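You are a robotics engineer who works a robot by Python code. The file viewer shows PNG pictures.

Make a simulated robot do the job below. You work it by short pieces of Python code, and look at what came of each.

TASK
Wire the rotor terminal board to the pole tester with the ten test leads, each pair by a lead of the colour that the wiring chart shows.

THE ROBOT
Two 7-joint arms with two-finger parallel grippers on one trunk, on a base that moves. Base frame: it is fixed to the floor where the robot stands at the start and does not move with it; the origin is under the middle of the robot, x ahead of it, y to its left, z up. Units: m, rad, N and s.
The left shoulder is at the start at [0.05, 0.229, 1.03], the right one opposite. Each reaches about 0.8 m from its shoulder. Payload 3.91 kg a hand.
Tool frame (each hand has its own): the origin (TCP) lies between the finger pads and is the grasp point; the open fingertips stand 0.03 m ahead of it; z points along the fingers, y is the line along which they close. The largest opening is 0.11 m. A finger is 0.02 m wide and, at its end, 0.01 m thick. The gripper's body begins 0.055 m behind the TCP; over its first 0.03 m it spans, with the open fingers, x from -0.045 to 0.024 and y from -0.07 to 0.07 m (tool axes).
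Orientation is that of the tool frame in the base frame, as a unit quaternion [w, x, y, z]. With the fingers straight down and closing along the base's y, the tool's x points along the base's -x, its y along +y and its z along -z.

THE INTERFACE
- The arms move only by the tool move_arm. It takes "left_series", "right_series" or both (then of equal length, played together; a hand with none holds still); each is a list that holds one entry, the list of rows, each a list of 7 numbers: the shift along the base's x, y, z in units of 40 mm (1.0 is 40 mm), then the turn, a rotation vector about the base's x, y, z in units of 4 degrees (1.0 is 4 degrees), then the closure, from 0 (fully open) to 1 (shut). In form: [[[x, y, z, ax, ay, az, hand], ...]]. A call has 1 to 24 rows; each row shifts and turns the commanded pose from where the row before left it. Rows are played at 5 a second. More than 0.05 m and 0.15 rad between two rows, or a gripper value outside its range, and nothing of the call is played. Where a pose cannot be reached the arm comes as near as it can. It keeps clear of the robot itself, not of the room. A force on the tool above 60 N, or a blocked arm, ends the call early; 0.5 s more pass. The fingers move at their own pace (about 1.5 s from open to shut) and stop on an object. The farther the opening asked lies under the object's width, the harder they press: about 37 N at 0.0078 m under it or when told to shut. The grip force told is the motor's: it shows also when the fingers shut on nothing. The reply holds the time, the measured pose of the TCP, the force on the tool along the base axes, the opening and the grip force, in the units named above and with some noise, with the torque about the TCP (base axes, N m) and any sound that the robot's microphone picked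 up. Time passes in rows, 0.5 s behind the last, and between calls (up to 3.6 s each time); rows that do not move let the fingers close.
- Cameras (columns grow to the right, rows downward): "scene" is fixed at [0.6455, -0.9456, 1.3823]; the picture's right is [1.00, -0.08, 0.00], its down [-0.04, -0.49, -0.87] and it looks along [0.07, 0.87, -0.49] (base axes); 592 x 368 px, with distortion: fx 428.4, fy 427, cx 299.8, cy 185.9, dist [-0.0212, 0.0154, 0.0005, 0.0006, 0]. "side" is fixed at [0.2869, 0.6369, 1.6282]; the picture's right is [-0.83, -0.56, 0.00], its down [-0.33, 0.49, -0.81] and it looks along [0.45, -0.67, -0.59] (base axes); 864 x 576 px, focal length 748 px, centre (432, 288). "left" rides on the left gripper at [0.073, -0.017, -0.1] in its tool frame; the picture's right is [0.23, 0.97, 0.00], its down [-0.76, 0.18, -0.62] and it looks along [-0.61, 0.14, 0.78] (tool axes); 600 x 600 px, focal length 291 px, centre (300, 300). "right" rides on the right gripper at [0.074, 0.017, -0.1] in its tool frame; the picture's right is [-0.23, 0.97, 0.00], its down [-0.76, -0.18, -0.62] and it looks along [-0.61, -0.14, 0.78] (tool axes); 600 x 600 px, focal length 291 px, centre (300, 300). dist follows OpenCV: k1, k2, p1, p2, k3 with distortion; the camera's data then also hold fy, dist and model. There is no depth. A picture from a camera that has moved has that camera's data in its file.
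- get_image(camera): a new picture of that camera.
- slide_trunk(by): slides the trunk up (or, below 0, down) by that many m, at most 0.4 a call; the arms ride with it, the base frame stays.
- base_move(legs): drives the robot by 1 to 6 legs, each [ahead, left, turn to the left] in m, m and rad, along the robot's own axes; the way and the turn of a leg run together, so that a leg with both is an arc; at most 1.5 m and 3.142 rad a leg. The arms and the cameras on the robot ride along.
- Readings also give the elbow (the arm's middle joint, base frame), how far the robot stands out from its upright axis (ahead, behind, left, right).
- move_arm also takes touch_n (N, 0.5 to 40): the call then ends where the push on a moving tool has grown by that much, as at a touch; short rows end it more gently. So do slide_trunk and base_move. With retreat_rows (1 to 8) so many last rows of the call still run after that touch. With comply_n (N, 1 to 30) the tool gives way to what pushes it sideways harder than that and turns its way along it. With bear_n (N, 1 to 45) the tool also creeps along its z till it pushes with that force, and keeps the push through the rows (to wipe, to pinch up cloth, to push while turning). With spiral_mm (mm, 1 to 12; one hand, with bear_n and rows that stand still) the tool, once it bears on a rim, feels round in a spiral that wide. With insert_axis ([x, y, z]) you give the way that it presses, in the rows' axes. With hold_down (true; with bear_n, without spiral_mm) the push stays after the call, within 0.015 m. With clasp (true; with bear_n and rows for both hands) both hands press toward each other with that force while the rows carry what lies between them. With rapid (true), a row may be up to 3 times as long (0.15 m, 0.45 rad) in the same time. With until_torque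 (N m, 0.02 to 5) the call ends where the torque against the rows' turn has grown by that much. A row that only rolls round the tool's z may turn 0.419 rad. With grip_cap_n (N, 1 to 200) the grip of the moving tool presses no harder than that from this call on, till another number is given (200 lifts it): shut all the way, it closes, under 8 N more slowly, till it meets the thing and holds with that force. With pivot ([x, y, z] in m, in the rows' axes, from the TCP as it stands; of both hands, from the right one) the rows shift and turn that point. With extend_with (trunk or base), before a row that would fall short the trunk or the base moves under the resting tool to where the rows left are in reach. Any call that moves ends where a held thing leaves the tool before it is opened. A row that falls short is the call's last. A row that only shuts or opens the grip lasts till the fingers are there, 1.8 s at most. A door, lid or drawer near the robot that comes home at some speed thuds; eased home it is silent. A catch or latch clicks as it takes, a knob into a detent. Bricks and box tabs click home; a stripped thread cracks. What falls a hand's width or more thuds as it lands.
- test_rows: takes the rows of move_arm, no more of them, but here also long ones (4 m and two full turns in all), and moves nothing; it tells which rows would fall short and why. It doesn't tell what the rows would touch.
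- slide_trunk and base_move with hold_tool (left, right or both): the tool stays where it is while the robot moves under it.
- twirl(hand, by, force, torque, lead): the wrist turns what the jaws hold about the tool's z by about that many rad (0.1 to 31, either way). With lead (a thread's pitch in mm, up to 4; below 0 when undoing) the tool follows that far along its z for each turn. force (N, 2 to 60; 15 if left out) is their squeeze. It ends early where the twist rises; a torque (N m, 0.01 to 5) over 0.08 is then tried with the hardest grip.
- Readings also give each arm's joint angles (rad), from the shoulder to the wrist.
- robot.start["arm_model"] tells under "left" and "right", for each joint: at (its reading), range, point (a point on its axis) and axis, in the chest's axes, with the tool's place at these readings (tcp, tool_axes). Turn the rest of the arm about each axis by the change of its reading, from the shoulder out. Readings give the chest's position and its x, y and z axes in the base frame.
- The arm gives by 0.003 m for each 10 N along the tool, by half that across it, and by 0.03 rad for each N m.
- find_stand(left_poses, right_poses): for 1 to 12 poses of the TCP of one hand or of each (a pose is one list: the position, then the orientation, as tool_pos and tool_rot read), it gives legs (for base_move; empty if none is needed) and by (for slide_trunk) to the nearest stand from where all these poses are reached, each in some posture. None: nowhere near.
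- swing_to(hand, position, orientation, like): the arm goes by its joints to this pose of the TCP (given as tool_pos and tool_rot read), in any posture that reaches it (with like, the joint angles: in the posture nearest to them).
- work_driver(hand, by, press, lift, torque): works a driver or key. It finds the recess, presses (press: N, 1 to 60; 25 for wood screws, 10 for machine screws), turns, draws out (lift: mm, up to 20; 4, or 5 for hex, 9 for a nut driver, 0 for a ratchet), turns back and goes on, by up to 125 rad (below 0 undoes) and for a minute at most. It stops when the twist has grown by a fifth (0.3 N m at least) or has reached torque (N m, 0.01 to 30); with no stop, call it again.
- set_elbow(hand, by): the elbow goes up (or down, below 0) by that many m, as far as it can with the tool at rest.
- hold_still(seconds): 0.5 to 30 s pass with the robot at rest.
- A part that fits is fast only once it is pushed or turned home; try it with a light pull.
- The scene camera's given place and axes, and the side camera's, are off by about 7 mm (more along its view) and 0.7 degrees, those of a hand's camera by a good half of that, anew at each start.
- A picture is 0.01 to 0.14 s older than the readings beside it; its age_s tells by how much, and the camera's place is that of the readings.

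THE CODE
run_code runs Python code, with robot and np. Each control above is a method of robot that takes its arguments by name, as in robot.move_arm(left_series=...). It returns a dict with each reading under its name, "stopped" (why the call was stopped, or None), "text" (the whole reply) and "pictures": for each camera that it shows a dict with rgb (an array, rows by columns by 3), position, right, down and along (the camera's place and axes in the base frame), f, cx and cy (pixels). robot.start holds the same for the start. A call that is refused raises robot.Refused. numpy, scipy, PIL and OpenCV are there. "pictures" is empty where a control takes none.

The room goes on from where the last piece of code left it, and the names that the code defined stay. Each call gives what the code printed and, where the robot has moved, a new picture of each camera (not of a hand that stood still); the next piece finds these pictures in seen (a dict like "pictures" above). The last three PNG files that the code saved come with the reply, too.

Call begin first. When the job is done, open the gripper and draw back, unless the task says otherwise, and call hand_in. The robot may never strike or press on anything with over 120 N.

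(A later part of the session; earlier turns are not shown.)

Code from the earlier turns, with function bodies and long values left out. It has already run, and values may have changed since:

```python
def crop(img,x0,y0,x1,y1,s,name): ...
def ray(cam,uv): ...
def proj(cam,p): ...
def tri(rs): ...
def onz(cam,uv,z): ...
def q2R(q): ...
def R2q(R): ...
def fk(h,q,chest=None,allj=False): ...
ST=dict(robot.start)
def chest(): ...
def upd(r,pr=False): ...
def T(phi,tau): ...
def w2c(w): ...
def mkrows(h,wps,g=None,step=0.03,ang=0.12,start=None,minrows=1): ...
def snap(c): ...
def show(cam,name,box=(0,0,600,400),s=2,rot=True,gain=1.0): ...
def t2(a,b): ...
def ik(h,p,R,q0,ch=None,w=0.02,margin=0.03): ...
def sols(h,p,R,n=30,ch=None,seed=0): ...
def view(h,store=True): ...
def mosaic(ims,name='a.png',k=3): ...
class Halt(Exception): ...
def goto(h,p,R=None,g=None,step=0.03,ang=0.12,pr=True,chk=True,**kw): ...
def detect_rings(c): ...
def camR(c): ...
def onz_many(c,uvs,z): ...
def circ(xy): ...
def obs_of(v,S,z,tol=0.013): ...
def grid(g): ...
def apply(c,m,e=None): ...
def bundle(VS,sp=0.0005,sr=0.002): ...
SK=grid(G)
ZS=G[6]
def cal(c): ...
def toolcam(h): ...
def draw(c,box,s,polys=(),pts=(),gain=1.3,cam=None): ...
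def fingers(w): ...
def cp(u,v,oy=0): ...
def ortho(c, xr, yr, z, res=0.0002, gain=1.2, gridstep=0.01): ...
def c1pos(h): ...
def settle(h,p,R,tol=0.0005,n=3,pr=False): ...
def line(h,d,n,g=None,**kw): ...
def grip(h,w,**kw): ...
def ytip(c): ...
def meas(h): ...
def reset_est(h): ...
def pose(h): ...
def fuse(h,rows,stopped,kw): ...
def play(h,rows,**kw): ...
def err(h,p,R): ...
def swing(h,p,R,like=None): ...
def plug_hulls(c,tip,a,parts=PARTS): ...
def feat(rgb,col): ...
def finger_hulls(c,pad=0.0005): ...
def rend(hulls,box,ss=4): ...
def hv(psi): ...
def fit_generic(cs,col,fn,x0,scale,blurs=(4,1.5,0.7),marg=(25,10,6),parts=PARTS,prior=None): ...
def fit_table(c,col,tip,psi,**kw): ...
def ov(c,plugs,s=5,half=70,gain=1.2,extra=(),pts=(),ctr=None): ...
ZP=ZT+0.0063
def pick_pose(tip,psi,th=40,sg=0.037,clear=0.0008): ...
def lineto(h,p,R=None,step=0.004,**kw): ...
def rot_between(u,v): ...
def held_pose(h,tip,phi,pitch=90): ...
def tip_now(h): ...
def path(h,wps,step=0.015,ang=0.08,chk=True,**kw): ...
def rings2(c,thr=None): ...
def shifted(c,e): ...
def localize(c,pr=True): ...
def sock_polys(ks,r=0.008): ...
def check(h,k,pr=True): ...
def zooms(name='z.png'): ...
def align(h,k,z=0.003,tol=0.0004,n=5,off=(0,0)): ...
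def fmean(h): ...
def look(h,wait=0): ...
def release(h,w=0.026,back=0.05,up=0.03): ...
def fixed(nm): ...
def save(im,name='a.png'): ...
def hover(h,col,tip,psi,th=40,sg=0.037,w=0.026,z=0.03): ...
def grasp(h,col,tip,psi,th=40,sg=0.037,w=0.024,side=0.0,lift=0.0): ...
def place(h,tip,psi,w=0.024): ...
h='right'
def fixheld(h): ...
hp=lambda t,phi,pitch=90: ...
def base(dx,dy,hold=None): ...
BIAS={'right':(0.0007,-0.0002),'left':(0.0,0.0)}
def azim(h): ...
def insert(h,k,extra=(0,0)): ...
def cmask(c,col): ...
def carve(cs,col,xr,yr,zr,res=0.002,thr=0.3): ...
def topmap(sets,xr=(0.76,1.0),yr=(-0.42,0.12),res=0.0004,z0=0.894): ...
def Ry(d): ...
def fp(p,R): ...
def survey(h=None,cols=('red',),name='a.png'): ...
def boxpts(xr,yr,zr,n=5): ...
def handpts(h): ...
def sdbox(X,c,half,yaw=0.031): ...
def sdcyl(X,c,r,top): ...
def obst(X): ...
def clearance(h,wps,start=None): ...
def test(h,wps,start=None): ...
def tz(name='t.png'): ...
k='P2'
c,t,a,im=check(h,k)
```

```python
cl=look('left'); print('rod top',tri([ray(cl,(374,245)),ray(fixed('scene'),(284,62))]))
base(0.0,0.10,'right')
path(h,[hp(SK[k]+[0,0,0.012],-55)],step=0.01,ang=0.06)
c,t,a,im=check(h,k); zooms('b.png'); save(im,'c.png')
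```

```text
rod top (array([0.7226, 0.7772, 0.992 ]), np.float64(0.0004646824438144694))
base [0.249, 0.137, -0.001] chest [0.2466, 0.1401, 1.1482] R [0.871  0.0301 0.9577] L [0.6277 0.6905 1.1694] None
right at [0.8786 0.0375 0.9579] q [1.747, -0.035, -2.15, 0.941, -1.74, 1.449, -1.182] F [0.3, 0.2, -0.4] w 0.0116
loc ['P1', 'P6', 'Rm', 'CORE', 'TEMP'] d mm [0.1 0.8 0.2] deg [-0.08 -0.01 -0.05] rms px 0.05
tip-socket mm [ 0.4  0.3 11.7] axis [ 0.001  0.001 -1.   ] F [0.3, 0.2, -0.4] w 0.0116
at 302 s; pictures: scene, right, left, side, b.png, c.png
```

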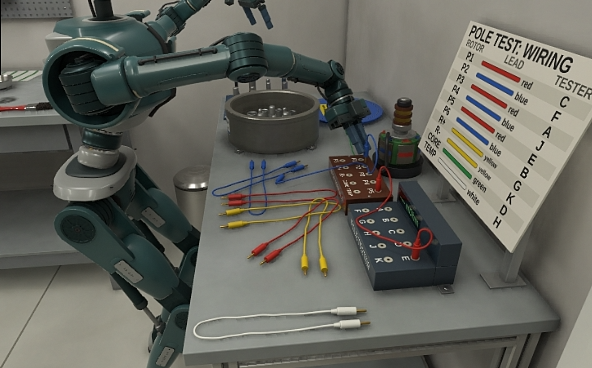

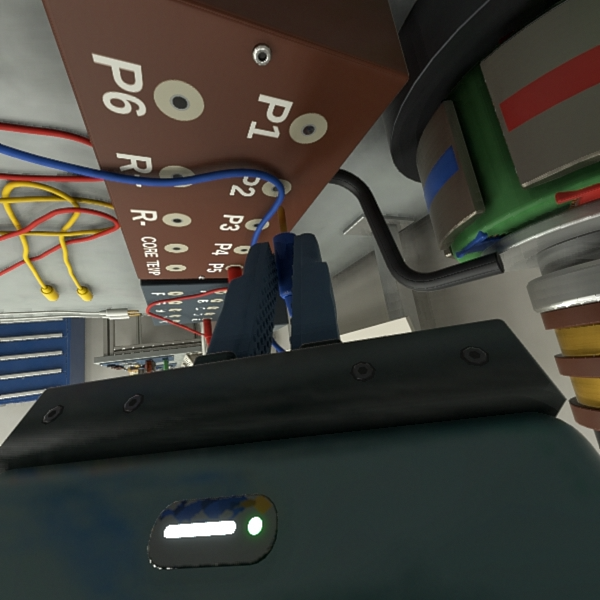

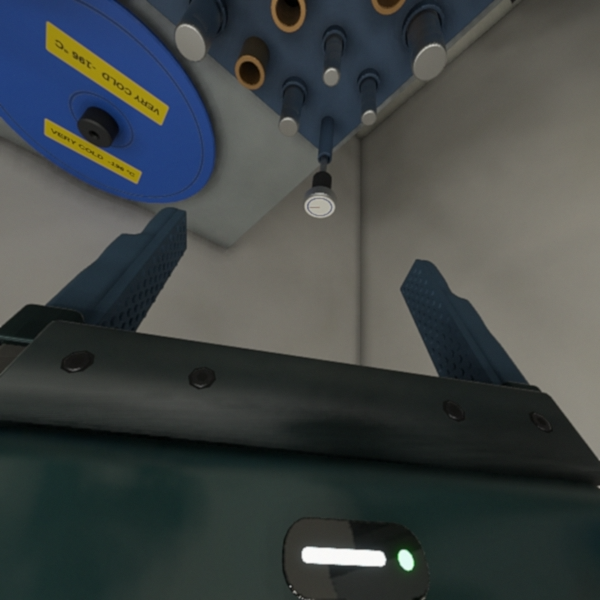

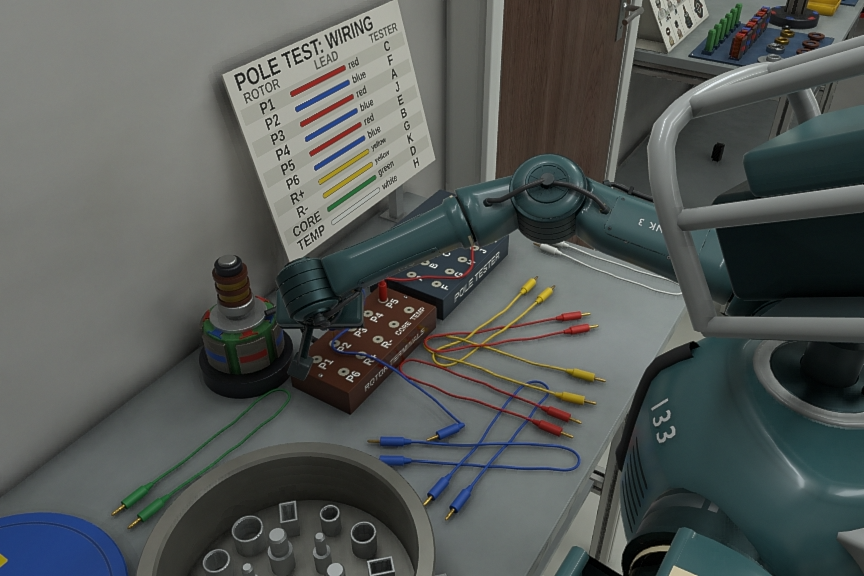

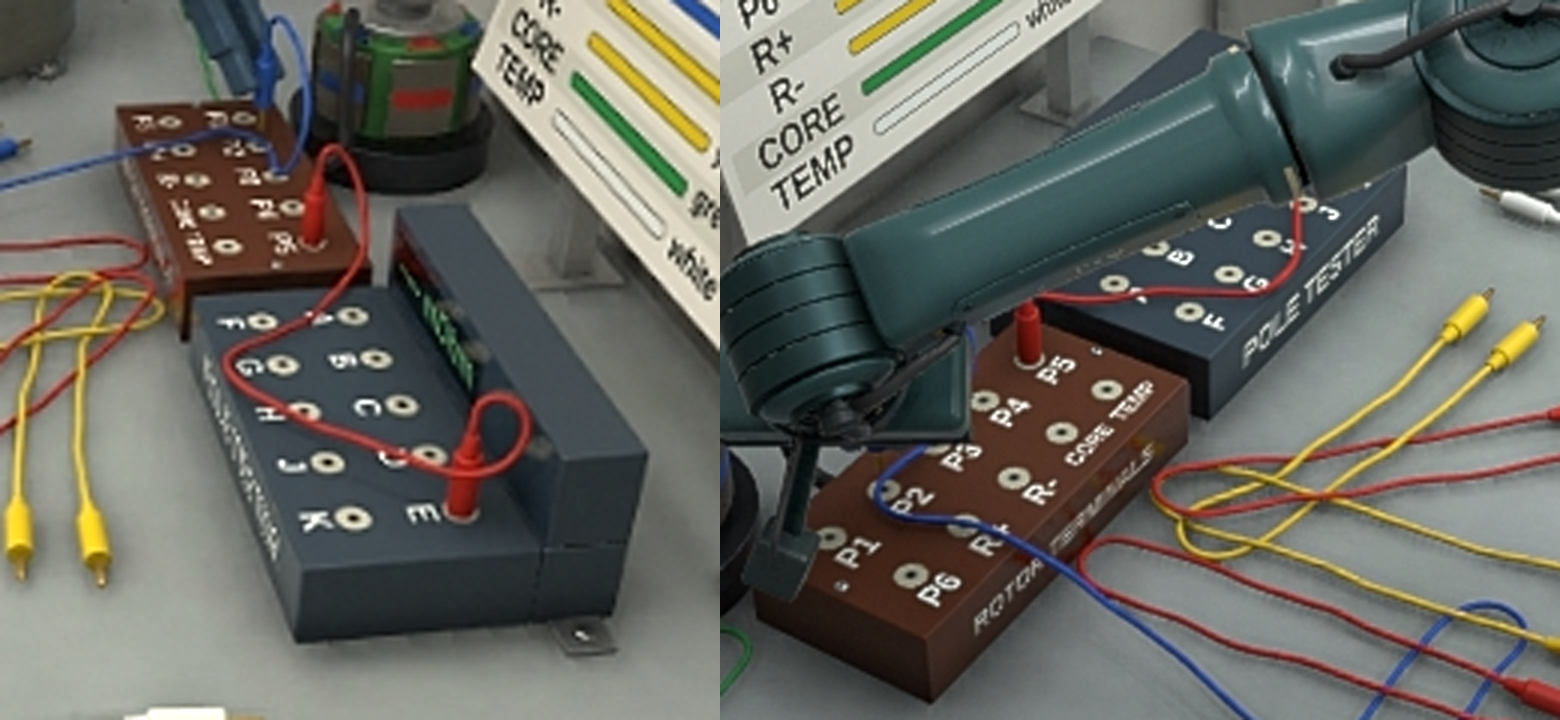

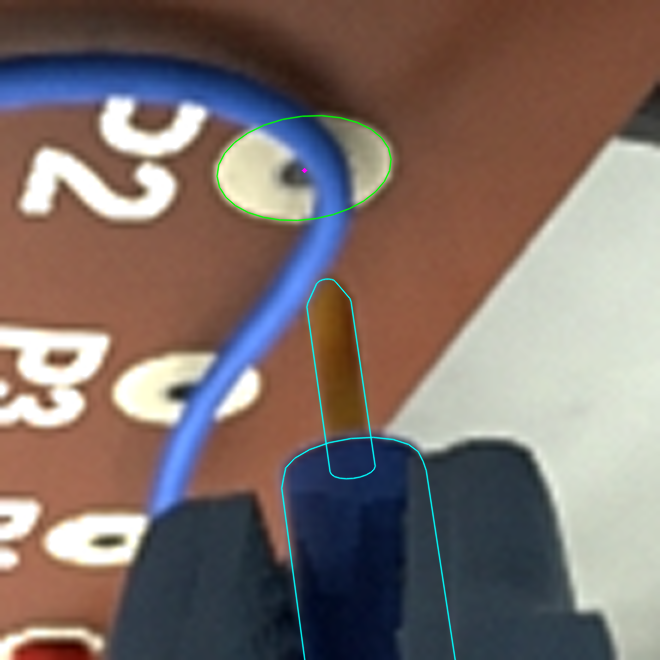

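```python
def sweep(h,k,a,b,z=0.0008,z0=0.012):
    # a,b: xy offsets from socket k (true tip position)
    ph=azim(h); bo=BIAS[h][0]*hv(ph)+BIAS[h][1]*hv(ph+90)
    c,t,_,im=check(h,k,False); A=SK[k]+bo+[a[0],a[1],z]
    line(h,[A[0]-t[0],A[1]-t[1],0],max(1,int(np.linalg.norm((A-t)[:2])/0.004)))
    c,t,_,im=check(h,k,False)
    r=line(h,A-t,max(1,int(np.linalg.norm(A-t)/0.002)),touch_n=2.5)
    c,t,_,im1=check(h,k,False); print('  sweep start',((t-SK[k]-bo)*1000).round(1),ST[h+'_force'])
    if r['stopped'] and t[2]-ZS>0.002: save(im1,'i.png'); raise Halt('landed on cable')
    d=SK[k]+bo+[b[0],b[1],z]-t
    r=line(h,d,max(1,int(np.linalg.norm(d)/0.002)),touch_n=3)
    c,t,_,im2=check(h,k,False); print('  sweep end',((t-SK[k]-bo)*1000).round(1),ST[h+'_force'])
    line(h,[0,0,0.002],1)
    line(h,SK[k]+bo+[0,0,0.004]-t-[0,0,0.002],5)
    c,t,_,im3=check(h,k,False); save(np.hstack([im1,im2,im3]),'i.png')
sweep(h,k,(0.013,0.013),(-0.012,-0.012)); zooms('b.png')
```

```text
sweep start [14.7 12.9  0.7] [-0.5, -0.3, -0.9]
  sweep end [-13.5 -12.1   0.7] [0.6, 0.6, 0.4]
at 310 s; pictures: scene, right, side, i.png, b.png
```

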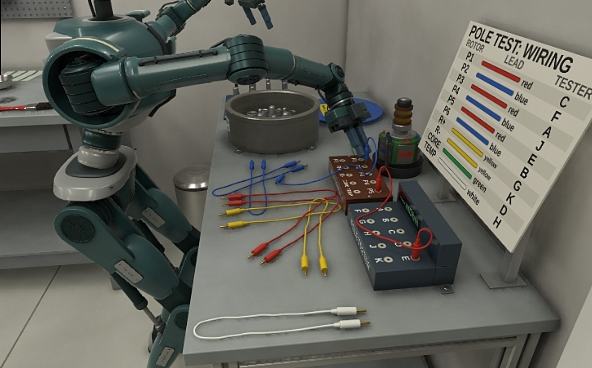

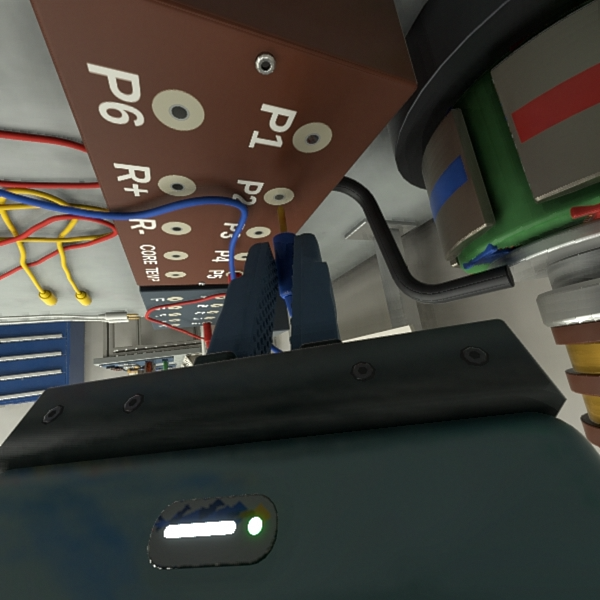

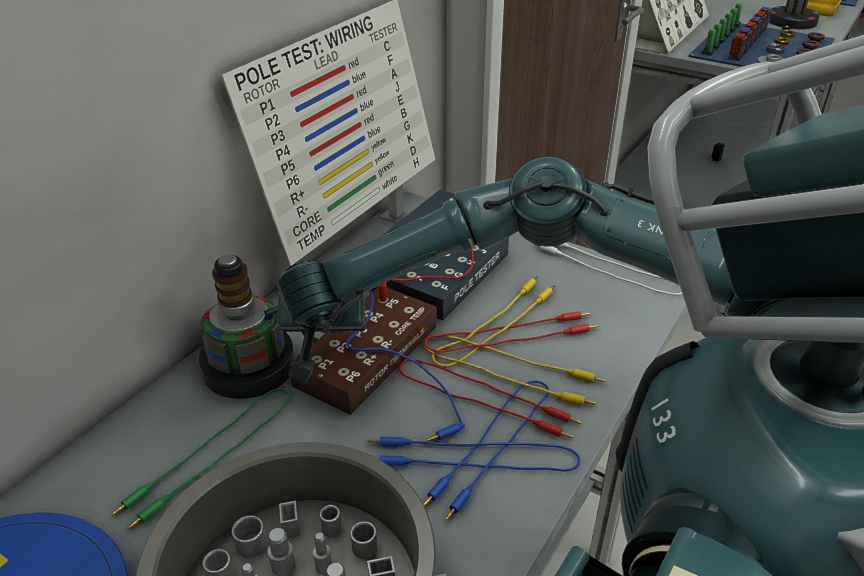

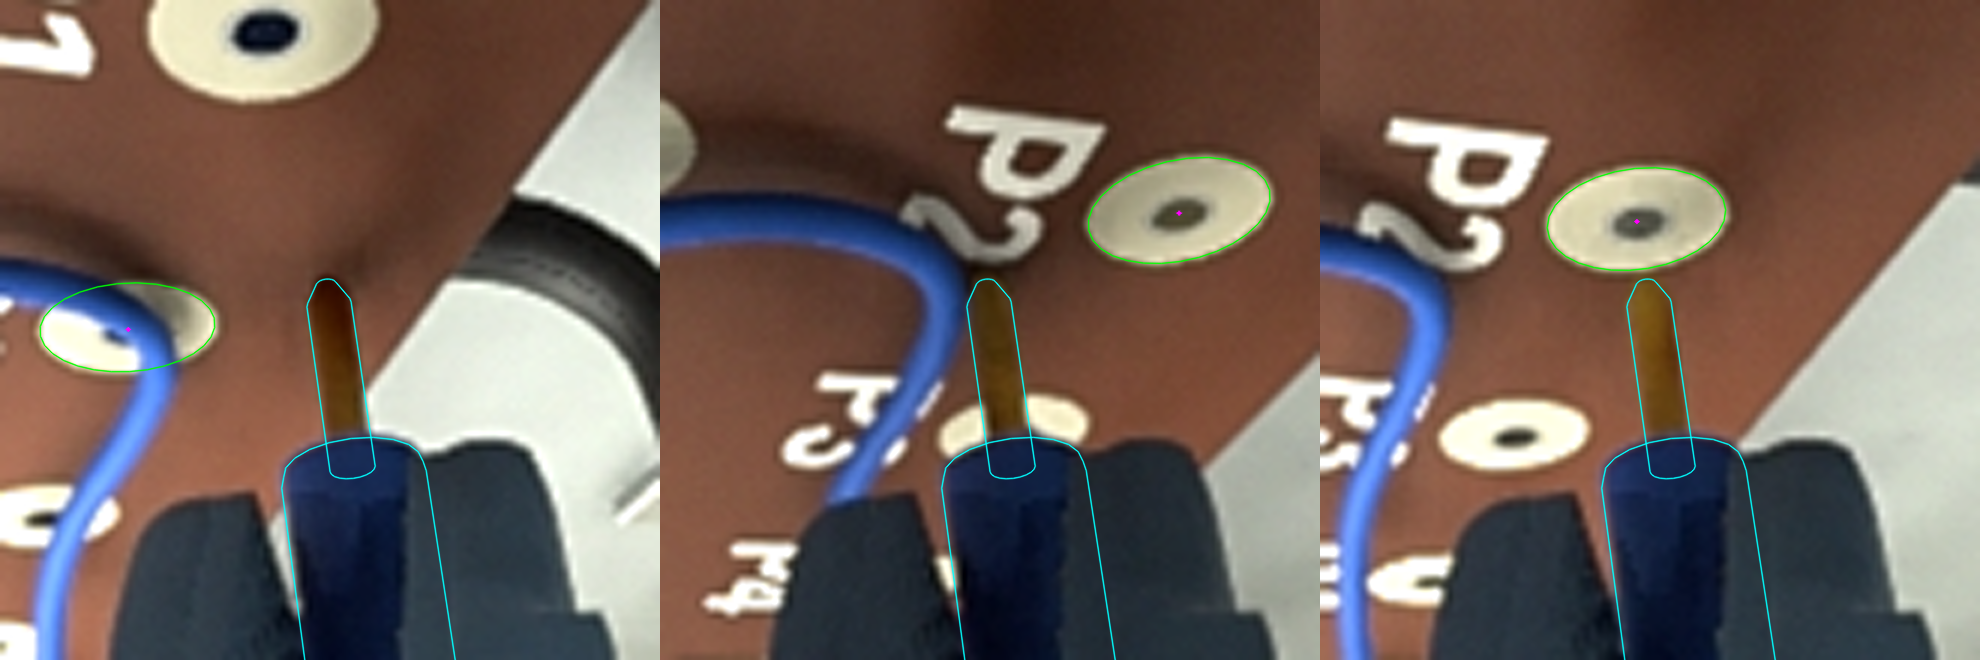

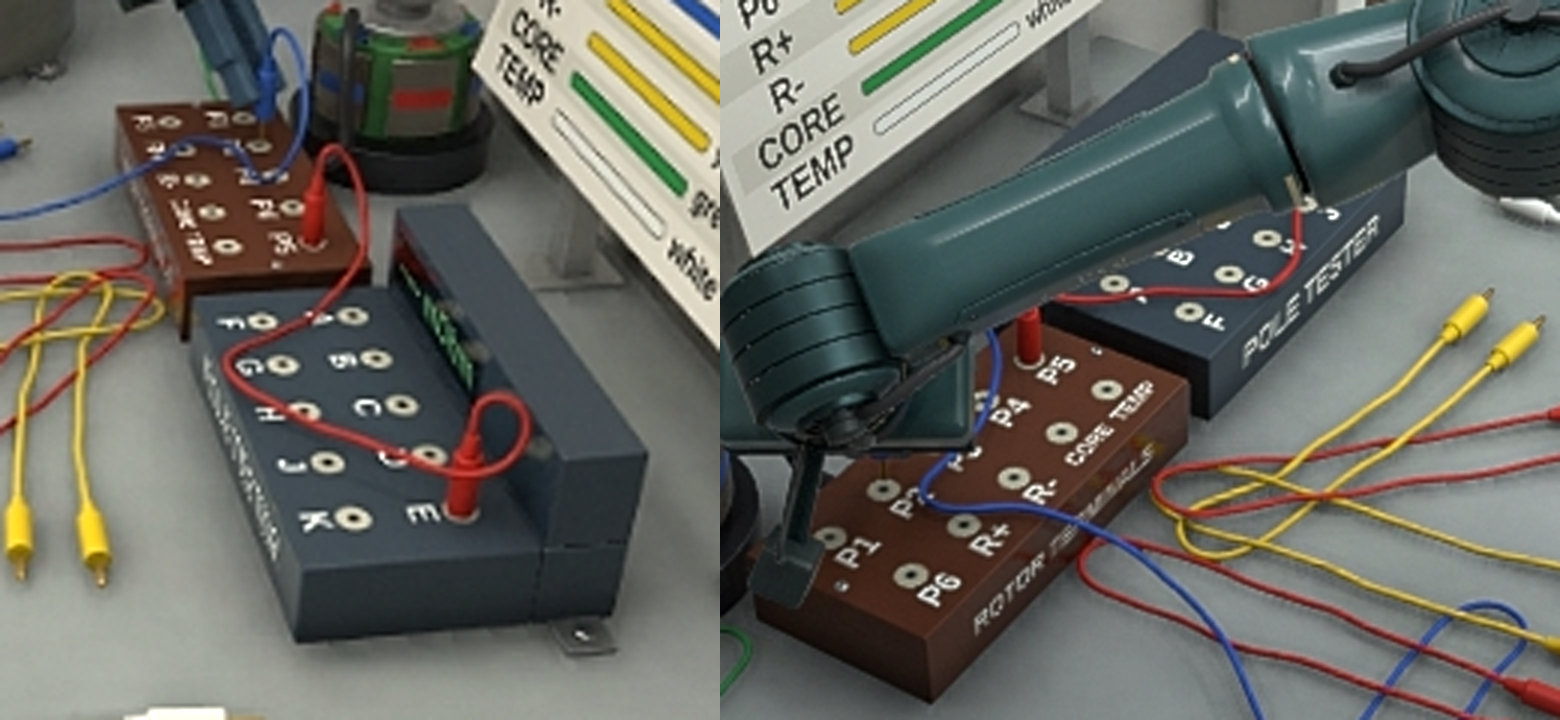

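```python
t=tip_now(h)
path(h,[hp(t+[0,0,0.003],-30),hp(t+[0,0,0.003],0)],step=0.01,ang=0.06)
c,t,a,im=check(h,k); zooms('b.png'); save(im,'c.png')
```

```text
right at [0.8701 0.0186 0.9542] q [1.874, 0.403, -2.175, 1.539, -2.037, 0.855, -1.709] F [-0.3, -0.3, 0.7] w 0.0116
loc ['P1', 'P2', 'P4', 'P6', 'Rp', 'Rm', 'CORE'] d mm [0.5 0.3 0.1] deg [-0.06 -0.06  0.02] rms px 0.13
tip-socket mm [ 1.6 -1.1  8. ] axis [ 0.004 -0.002 -1.   ] F [-0.3, -0.3, 0.7] w 0.0116
at 314 s; pictures: scene, right, side, b.png, c.png
```

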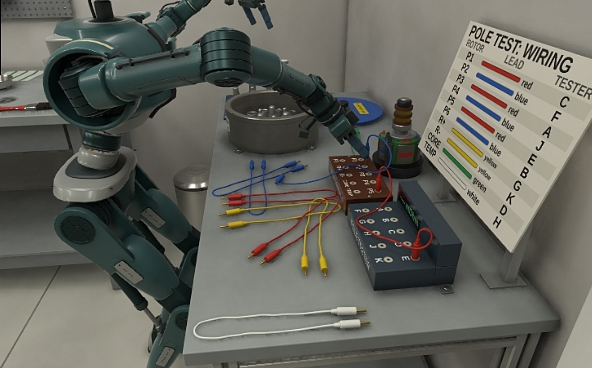

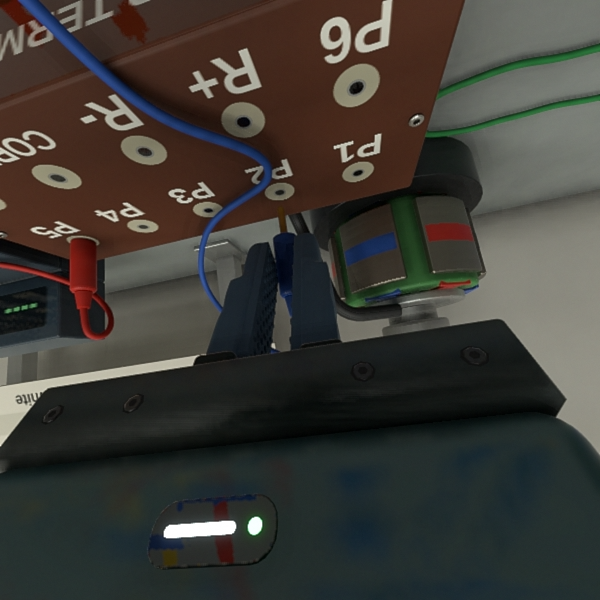

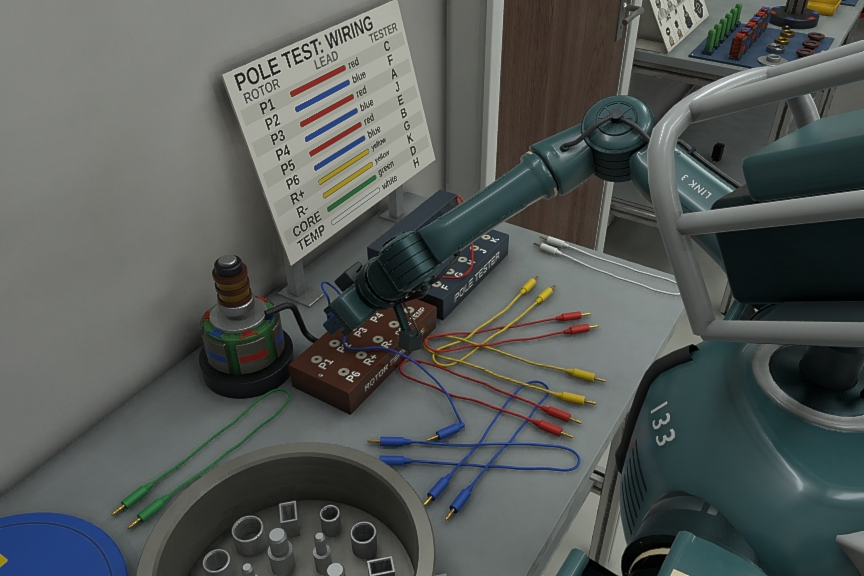

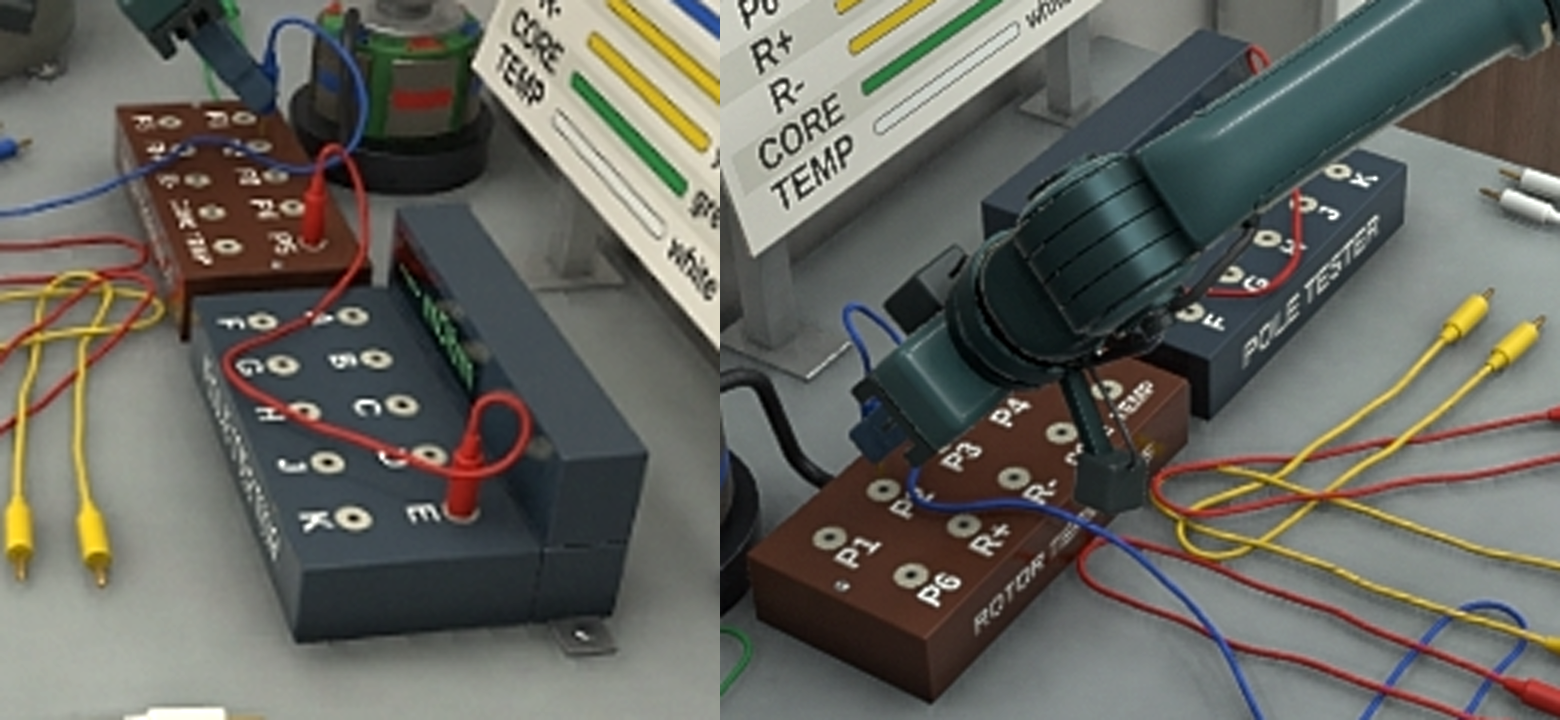

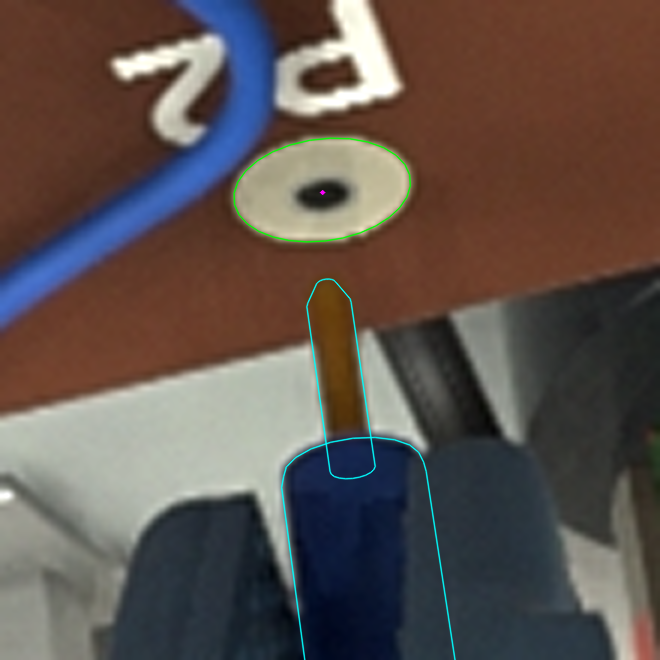

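```python
sweep(h,k,(-0.003,-0.002),(-0.018,-0.018))
insert(h,k); release(h); zooms('a.png')
```

```text
sweep start [-3.2 -1.1  0.5] [-0.4, -0.2, 1.2]
  sweep end [-18.2 -18.4   0.8] [-0.1, 0.7, 0.0]
  tip-target [ 0.2 -0.3  0.4]
  entry [ 0.1 -0.  -3.6] [-0.8, -1.7, 1.4]
   >> heard: snap
  end [  0.9   0.1 -17.5] along/lat 0.9 0.1 F [-5.8 -3.9 18.6] snap True steps 12
unloaded [-1.7, 0.2, 1.1]
at 335 s; pictures: scene, right, side, i.png, a.png
```

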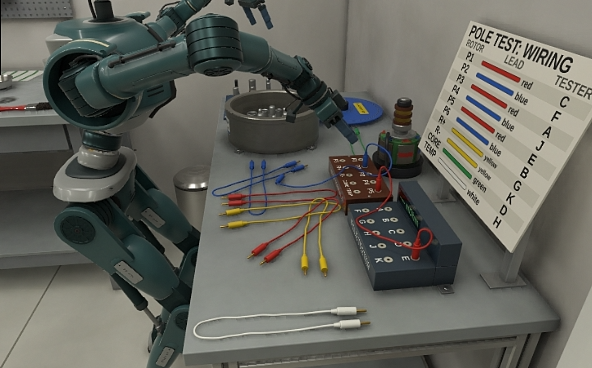

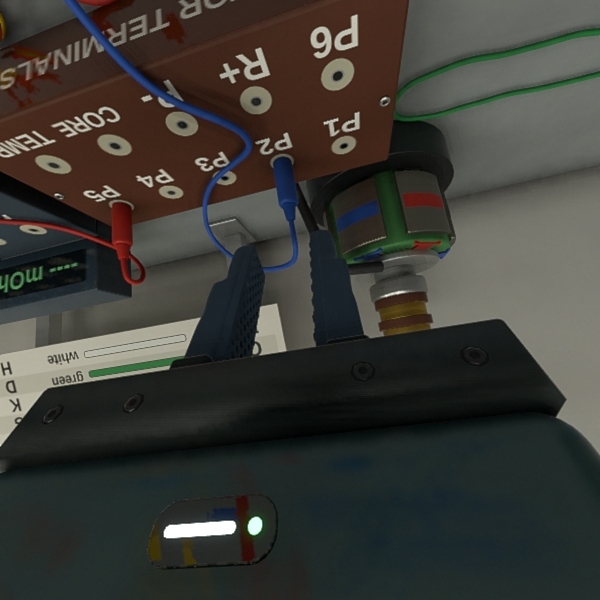

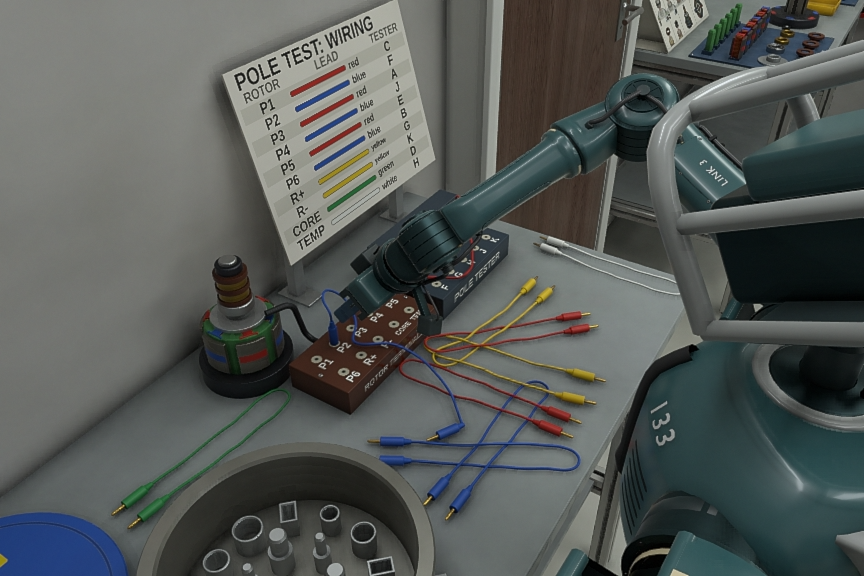

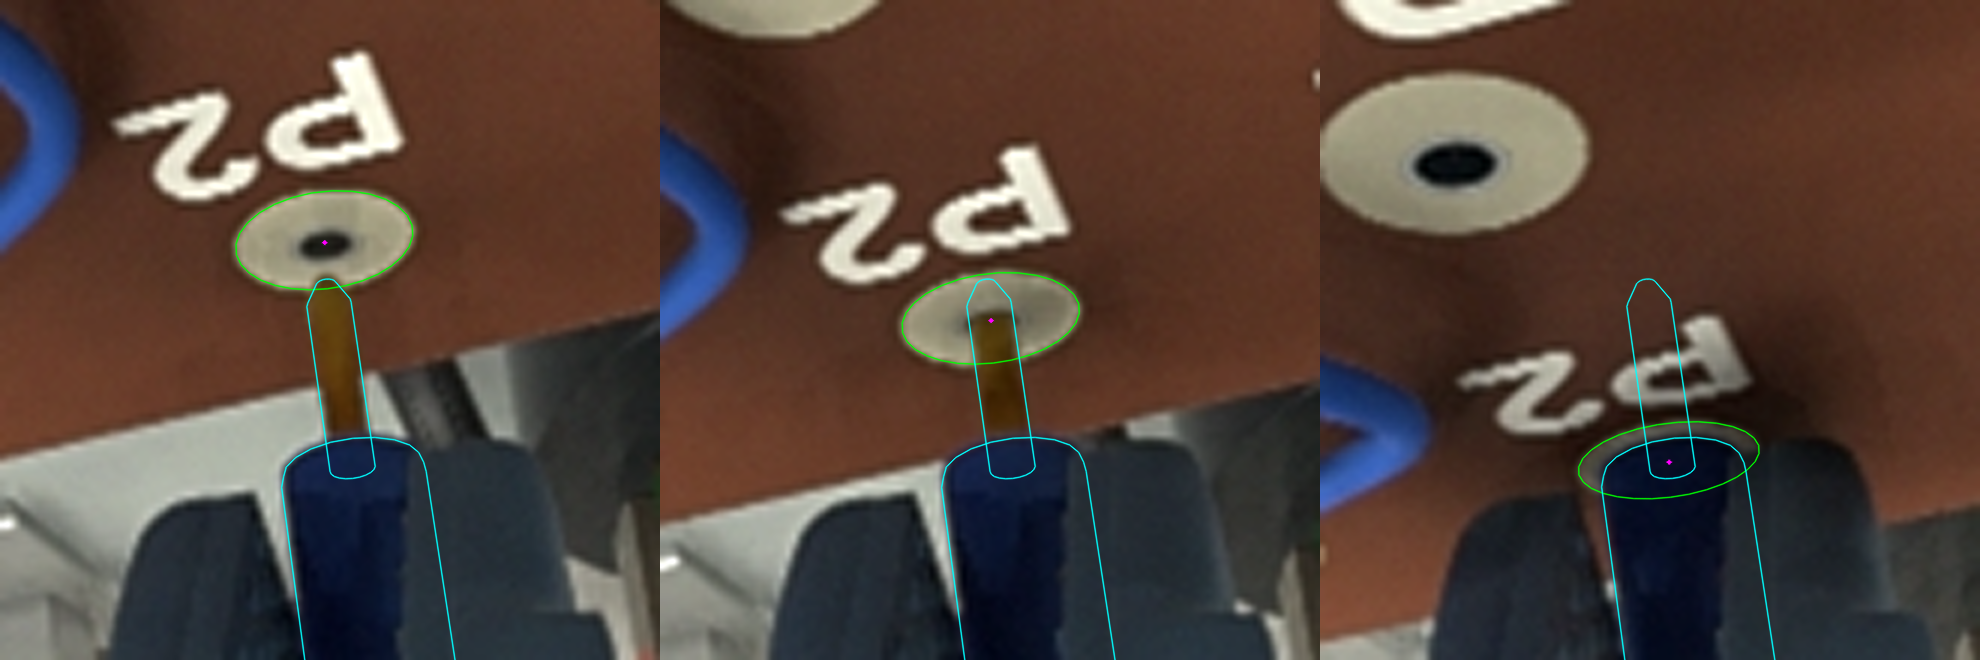

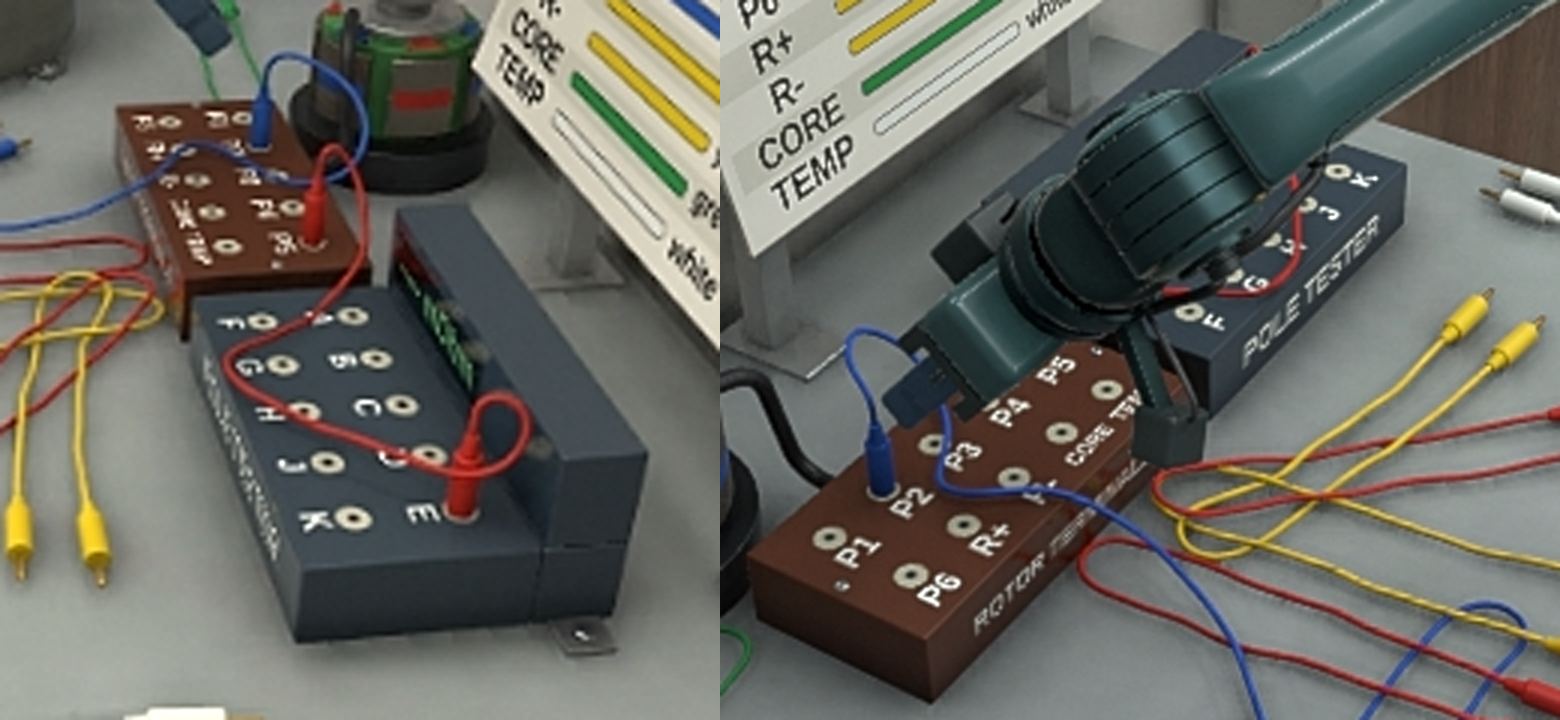

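```python
def guess(nm,tip_uv,tail_uv,c=None):
    c=c or fixed(nm); a=onz(c,tip_uv,ZP); b=onz(c,tail_uv,ZP); d=a-b
    psi=np.degrees(np.arctan2(d[1],d[0])); print('guess',a,psi,np.linalg.norm(d)); return a[:2],psi
path(h,[([0.76,-0.0,1.04],T(-30,10))],step=0.03)
base(0.0,-0.12)
tip,psi=guess('side',(427,440),(465,425))
p,R=pick_pose(tip,psi)
path(h,[([0.70,-0.05,1.02],T(-80,-25)),(p+[0,0,0.07],R)],step=0.03,ang=0.12)
tip,psi,im0=hover(h,'blue',tip,psi); save(im0)
```

```text
right at [ 0.7602 -0.      1.0404] q [2.053, 0.496, -1.997, 1.6, -1.325, 1.381, -1.614] F [-0.4, -0.4, -0.5] w 0.0265
base [0.2458, 0.0202, -0.005] chest [0.2473, 0.0214, 1.1493] R [ 0.7607 -0.1189  1.0399] L [0.6281 0.5708 1.1719] None
guess [0.686  0.0729 0.8558] 61.318516226238145 0.05919236136831304
right at [0.6597 0.0252 0.9467] q [1.641, 0.668, -1.941, 2.166, -2.389, 0.553, 0.892] F [-0.9, 0.8, 0.1] w 0.0265
plug [0.6877 0.0727 0.8558] 64.0 q 0.09
at 344 s; pictures: scene, right, left, side, a.png
```

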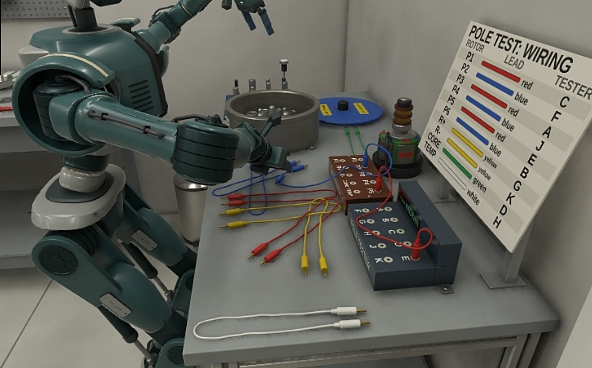

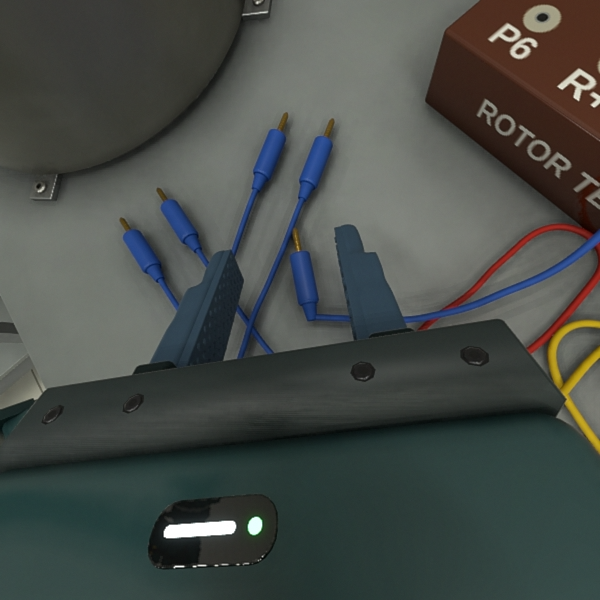

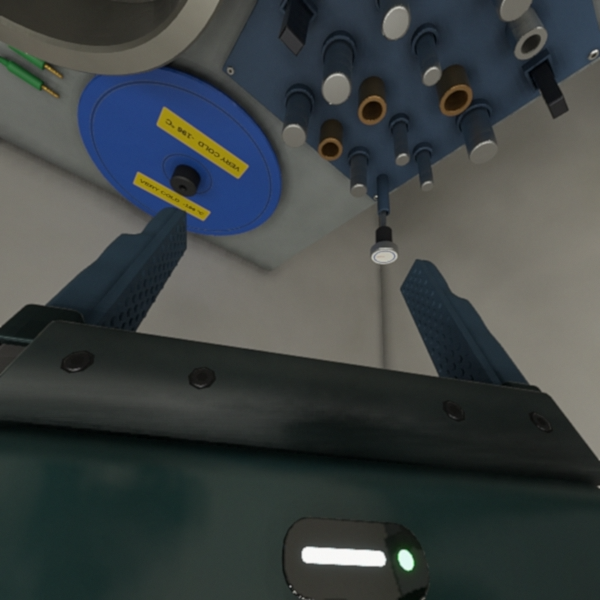

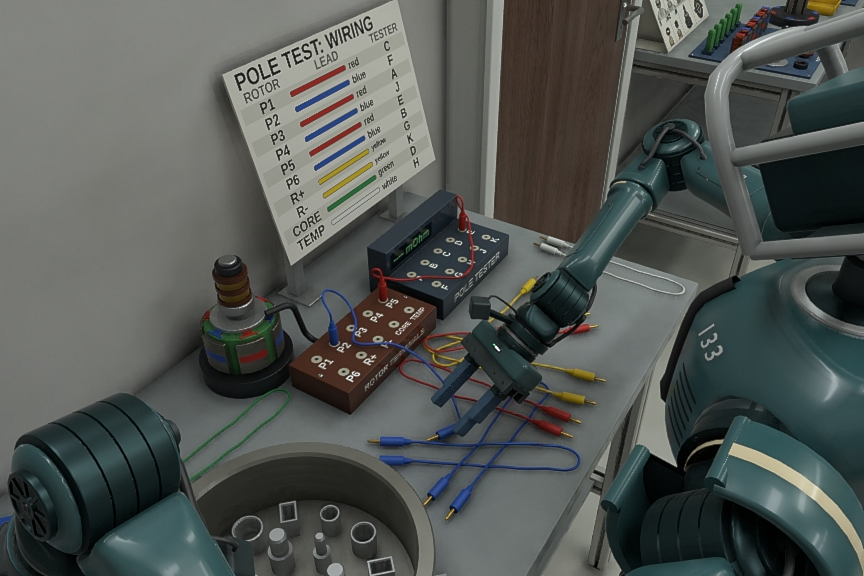

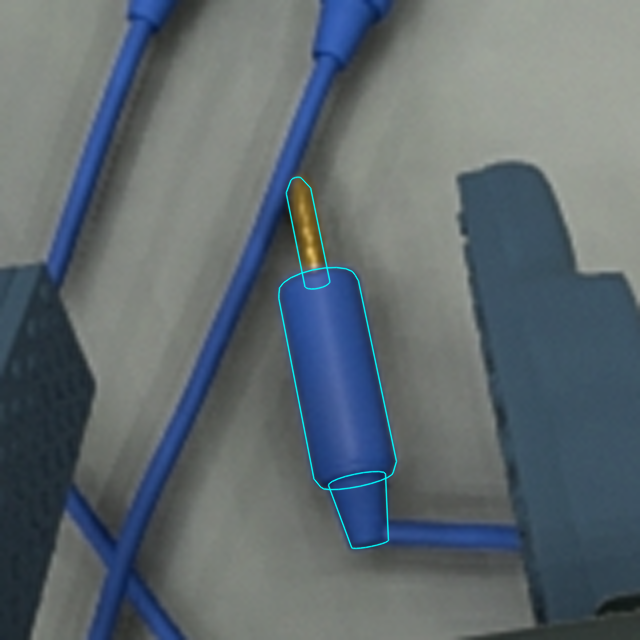

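```python
im=grasp(h,'blue',tip,psi-1,w=0.021,lift=0.04); save(im); tz('b.png')
```

```text
held {'tip': array([0.019, 0.   , 0.056]), 'a': array([ 0.6429, -0.0002,  0.7659]), 'col': 'blue'} w 0.0114 q 0.1 c1 height 0.8 F [0.1, -0.7, 1.0]
at 350 s; pictures: scene, right, side, a.png, b.png
```

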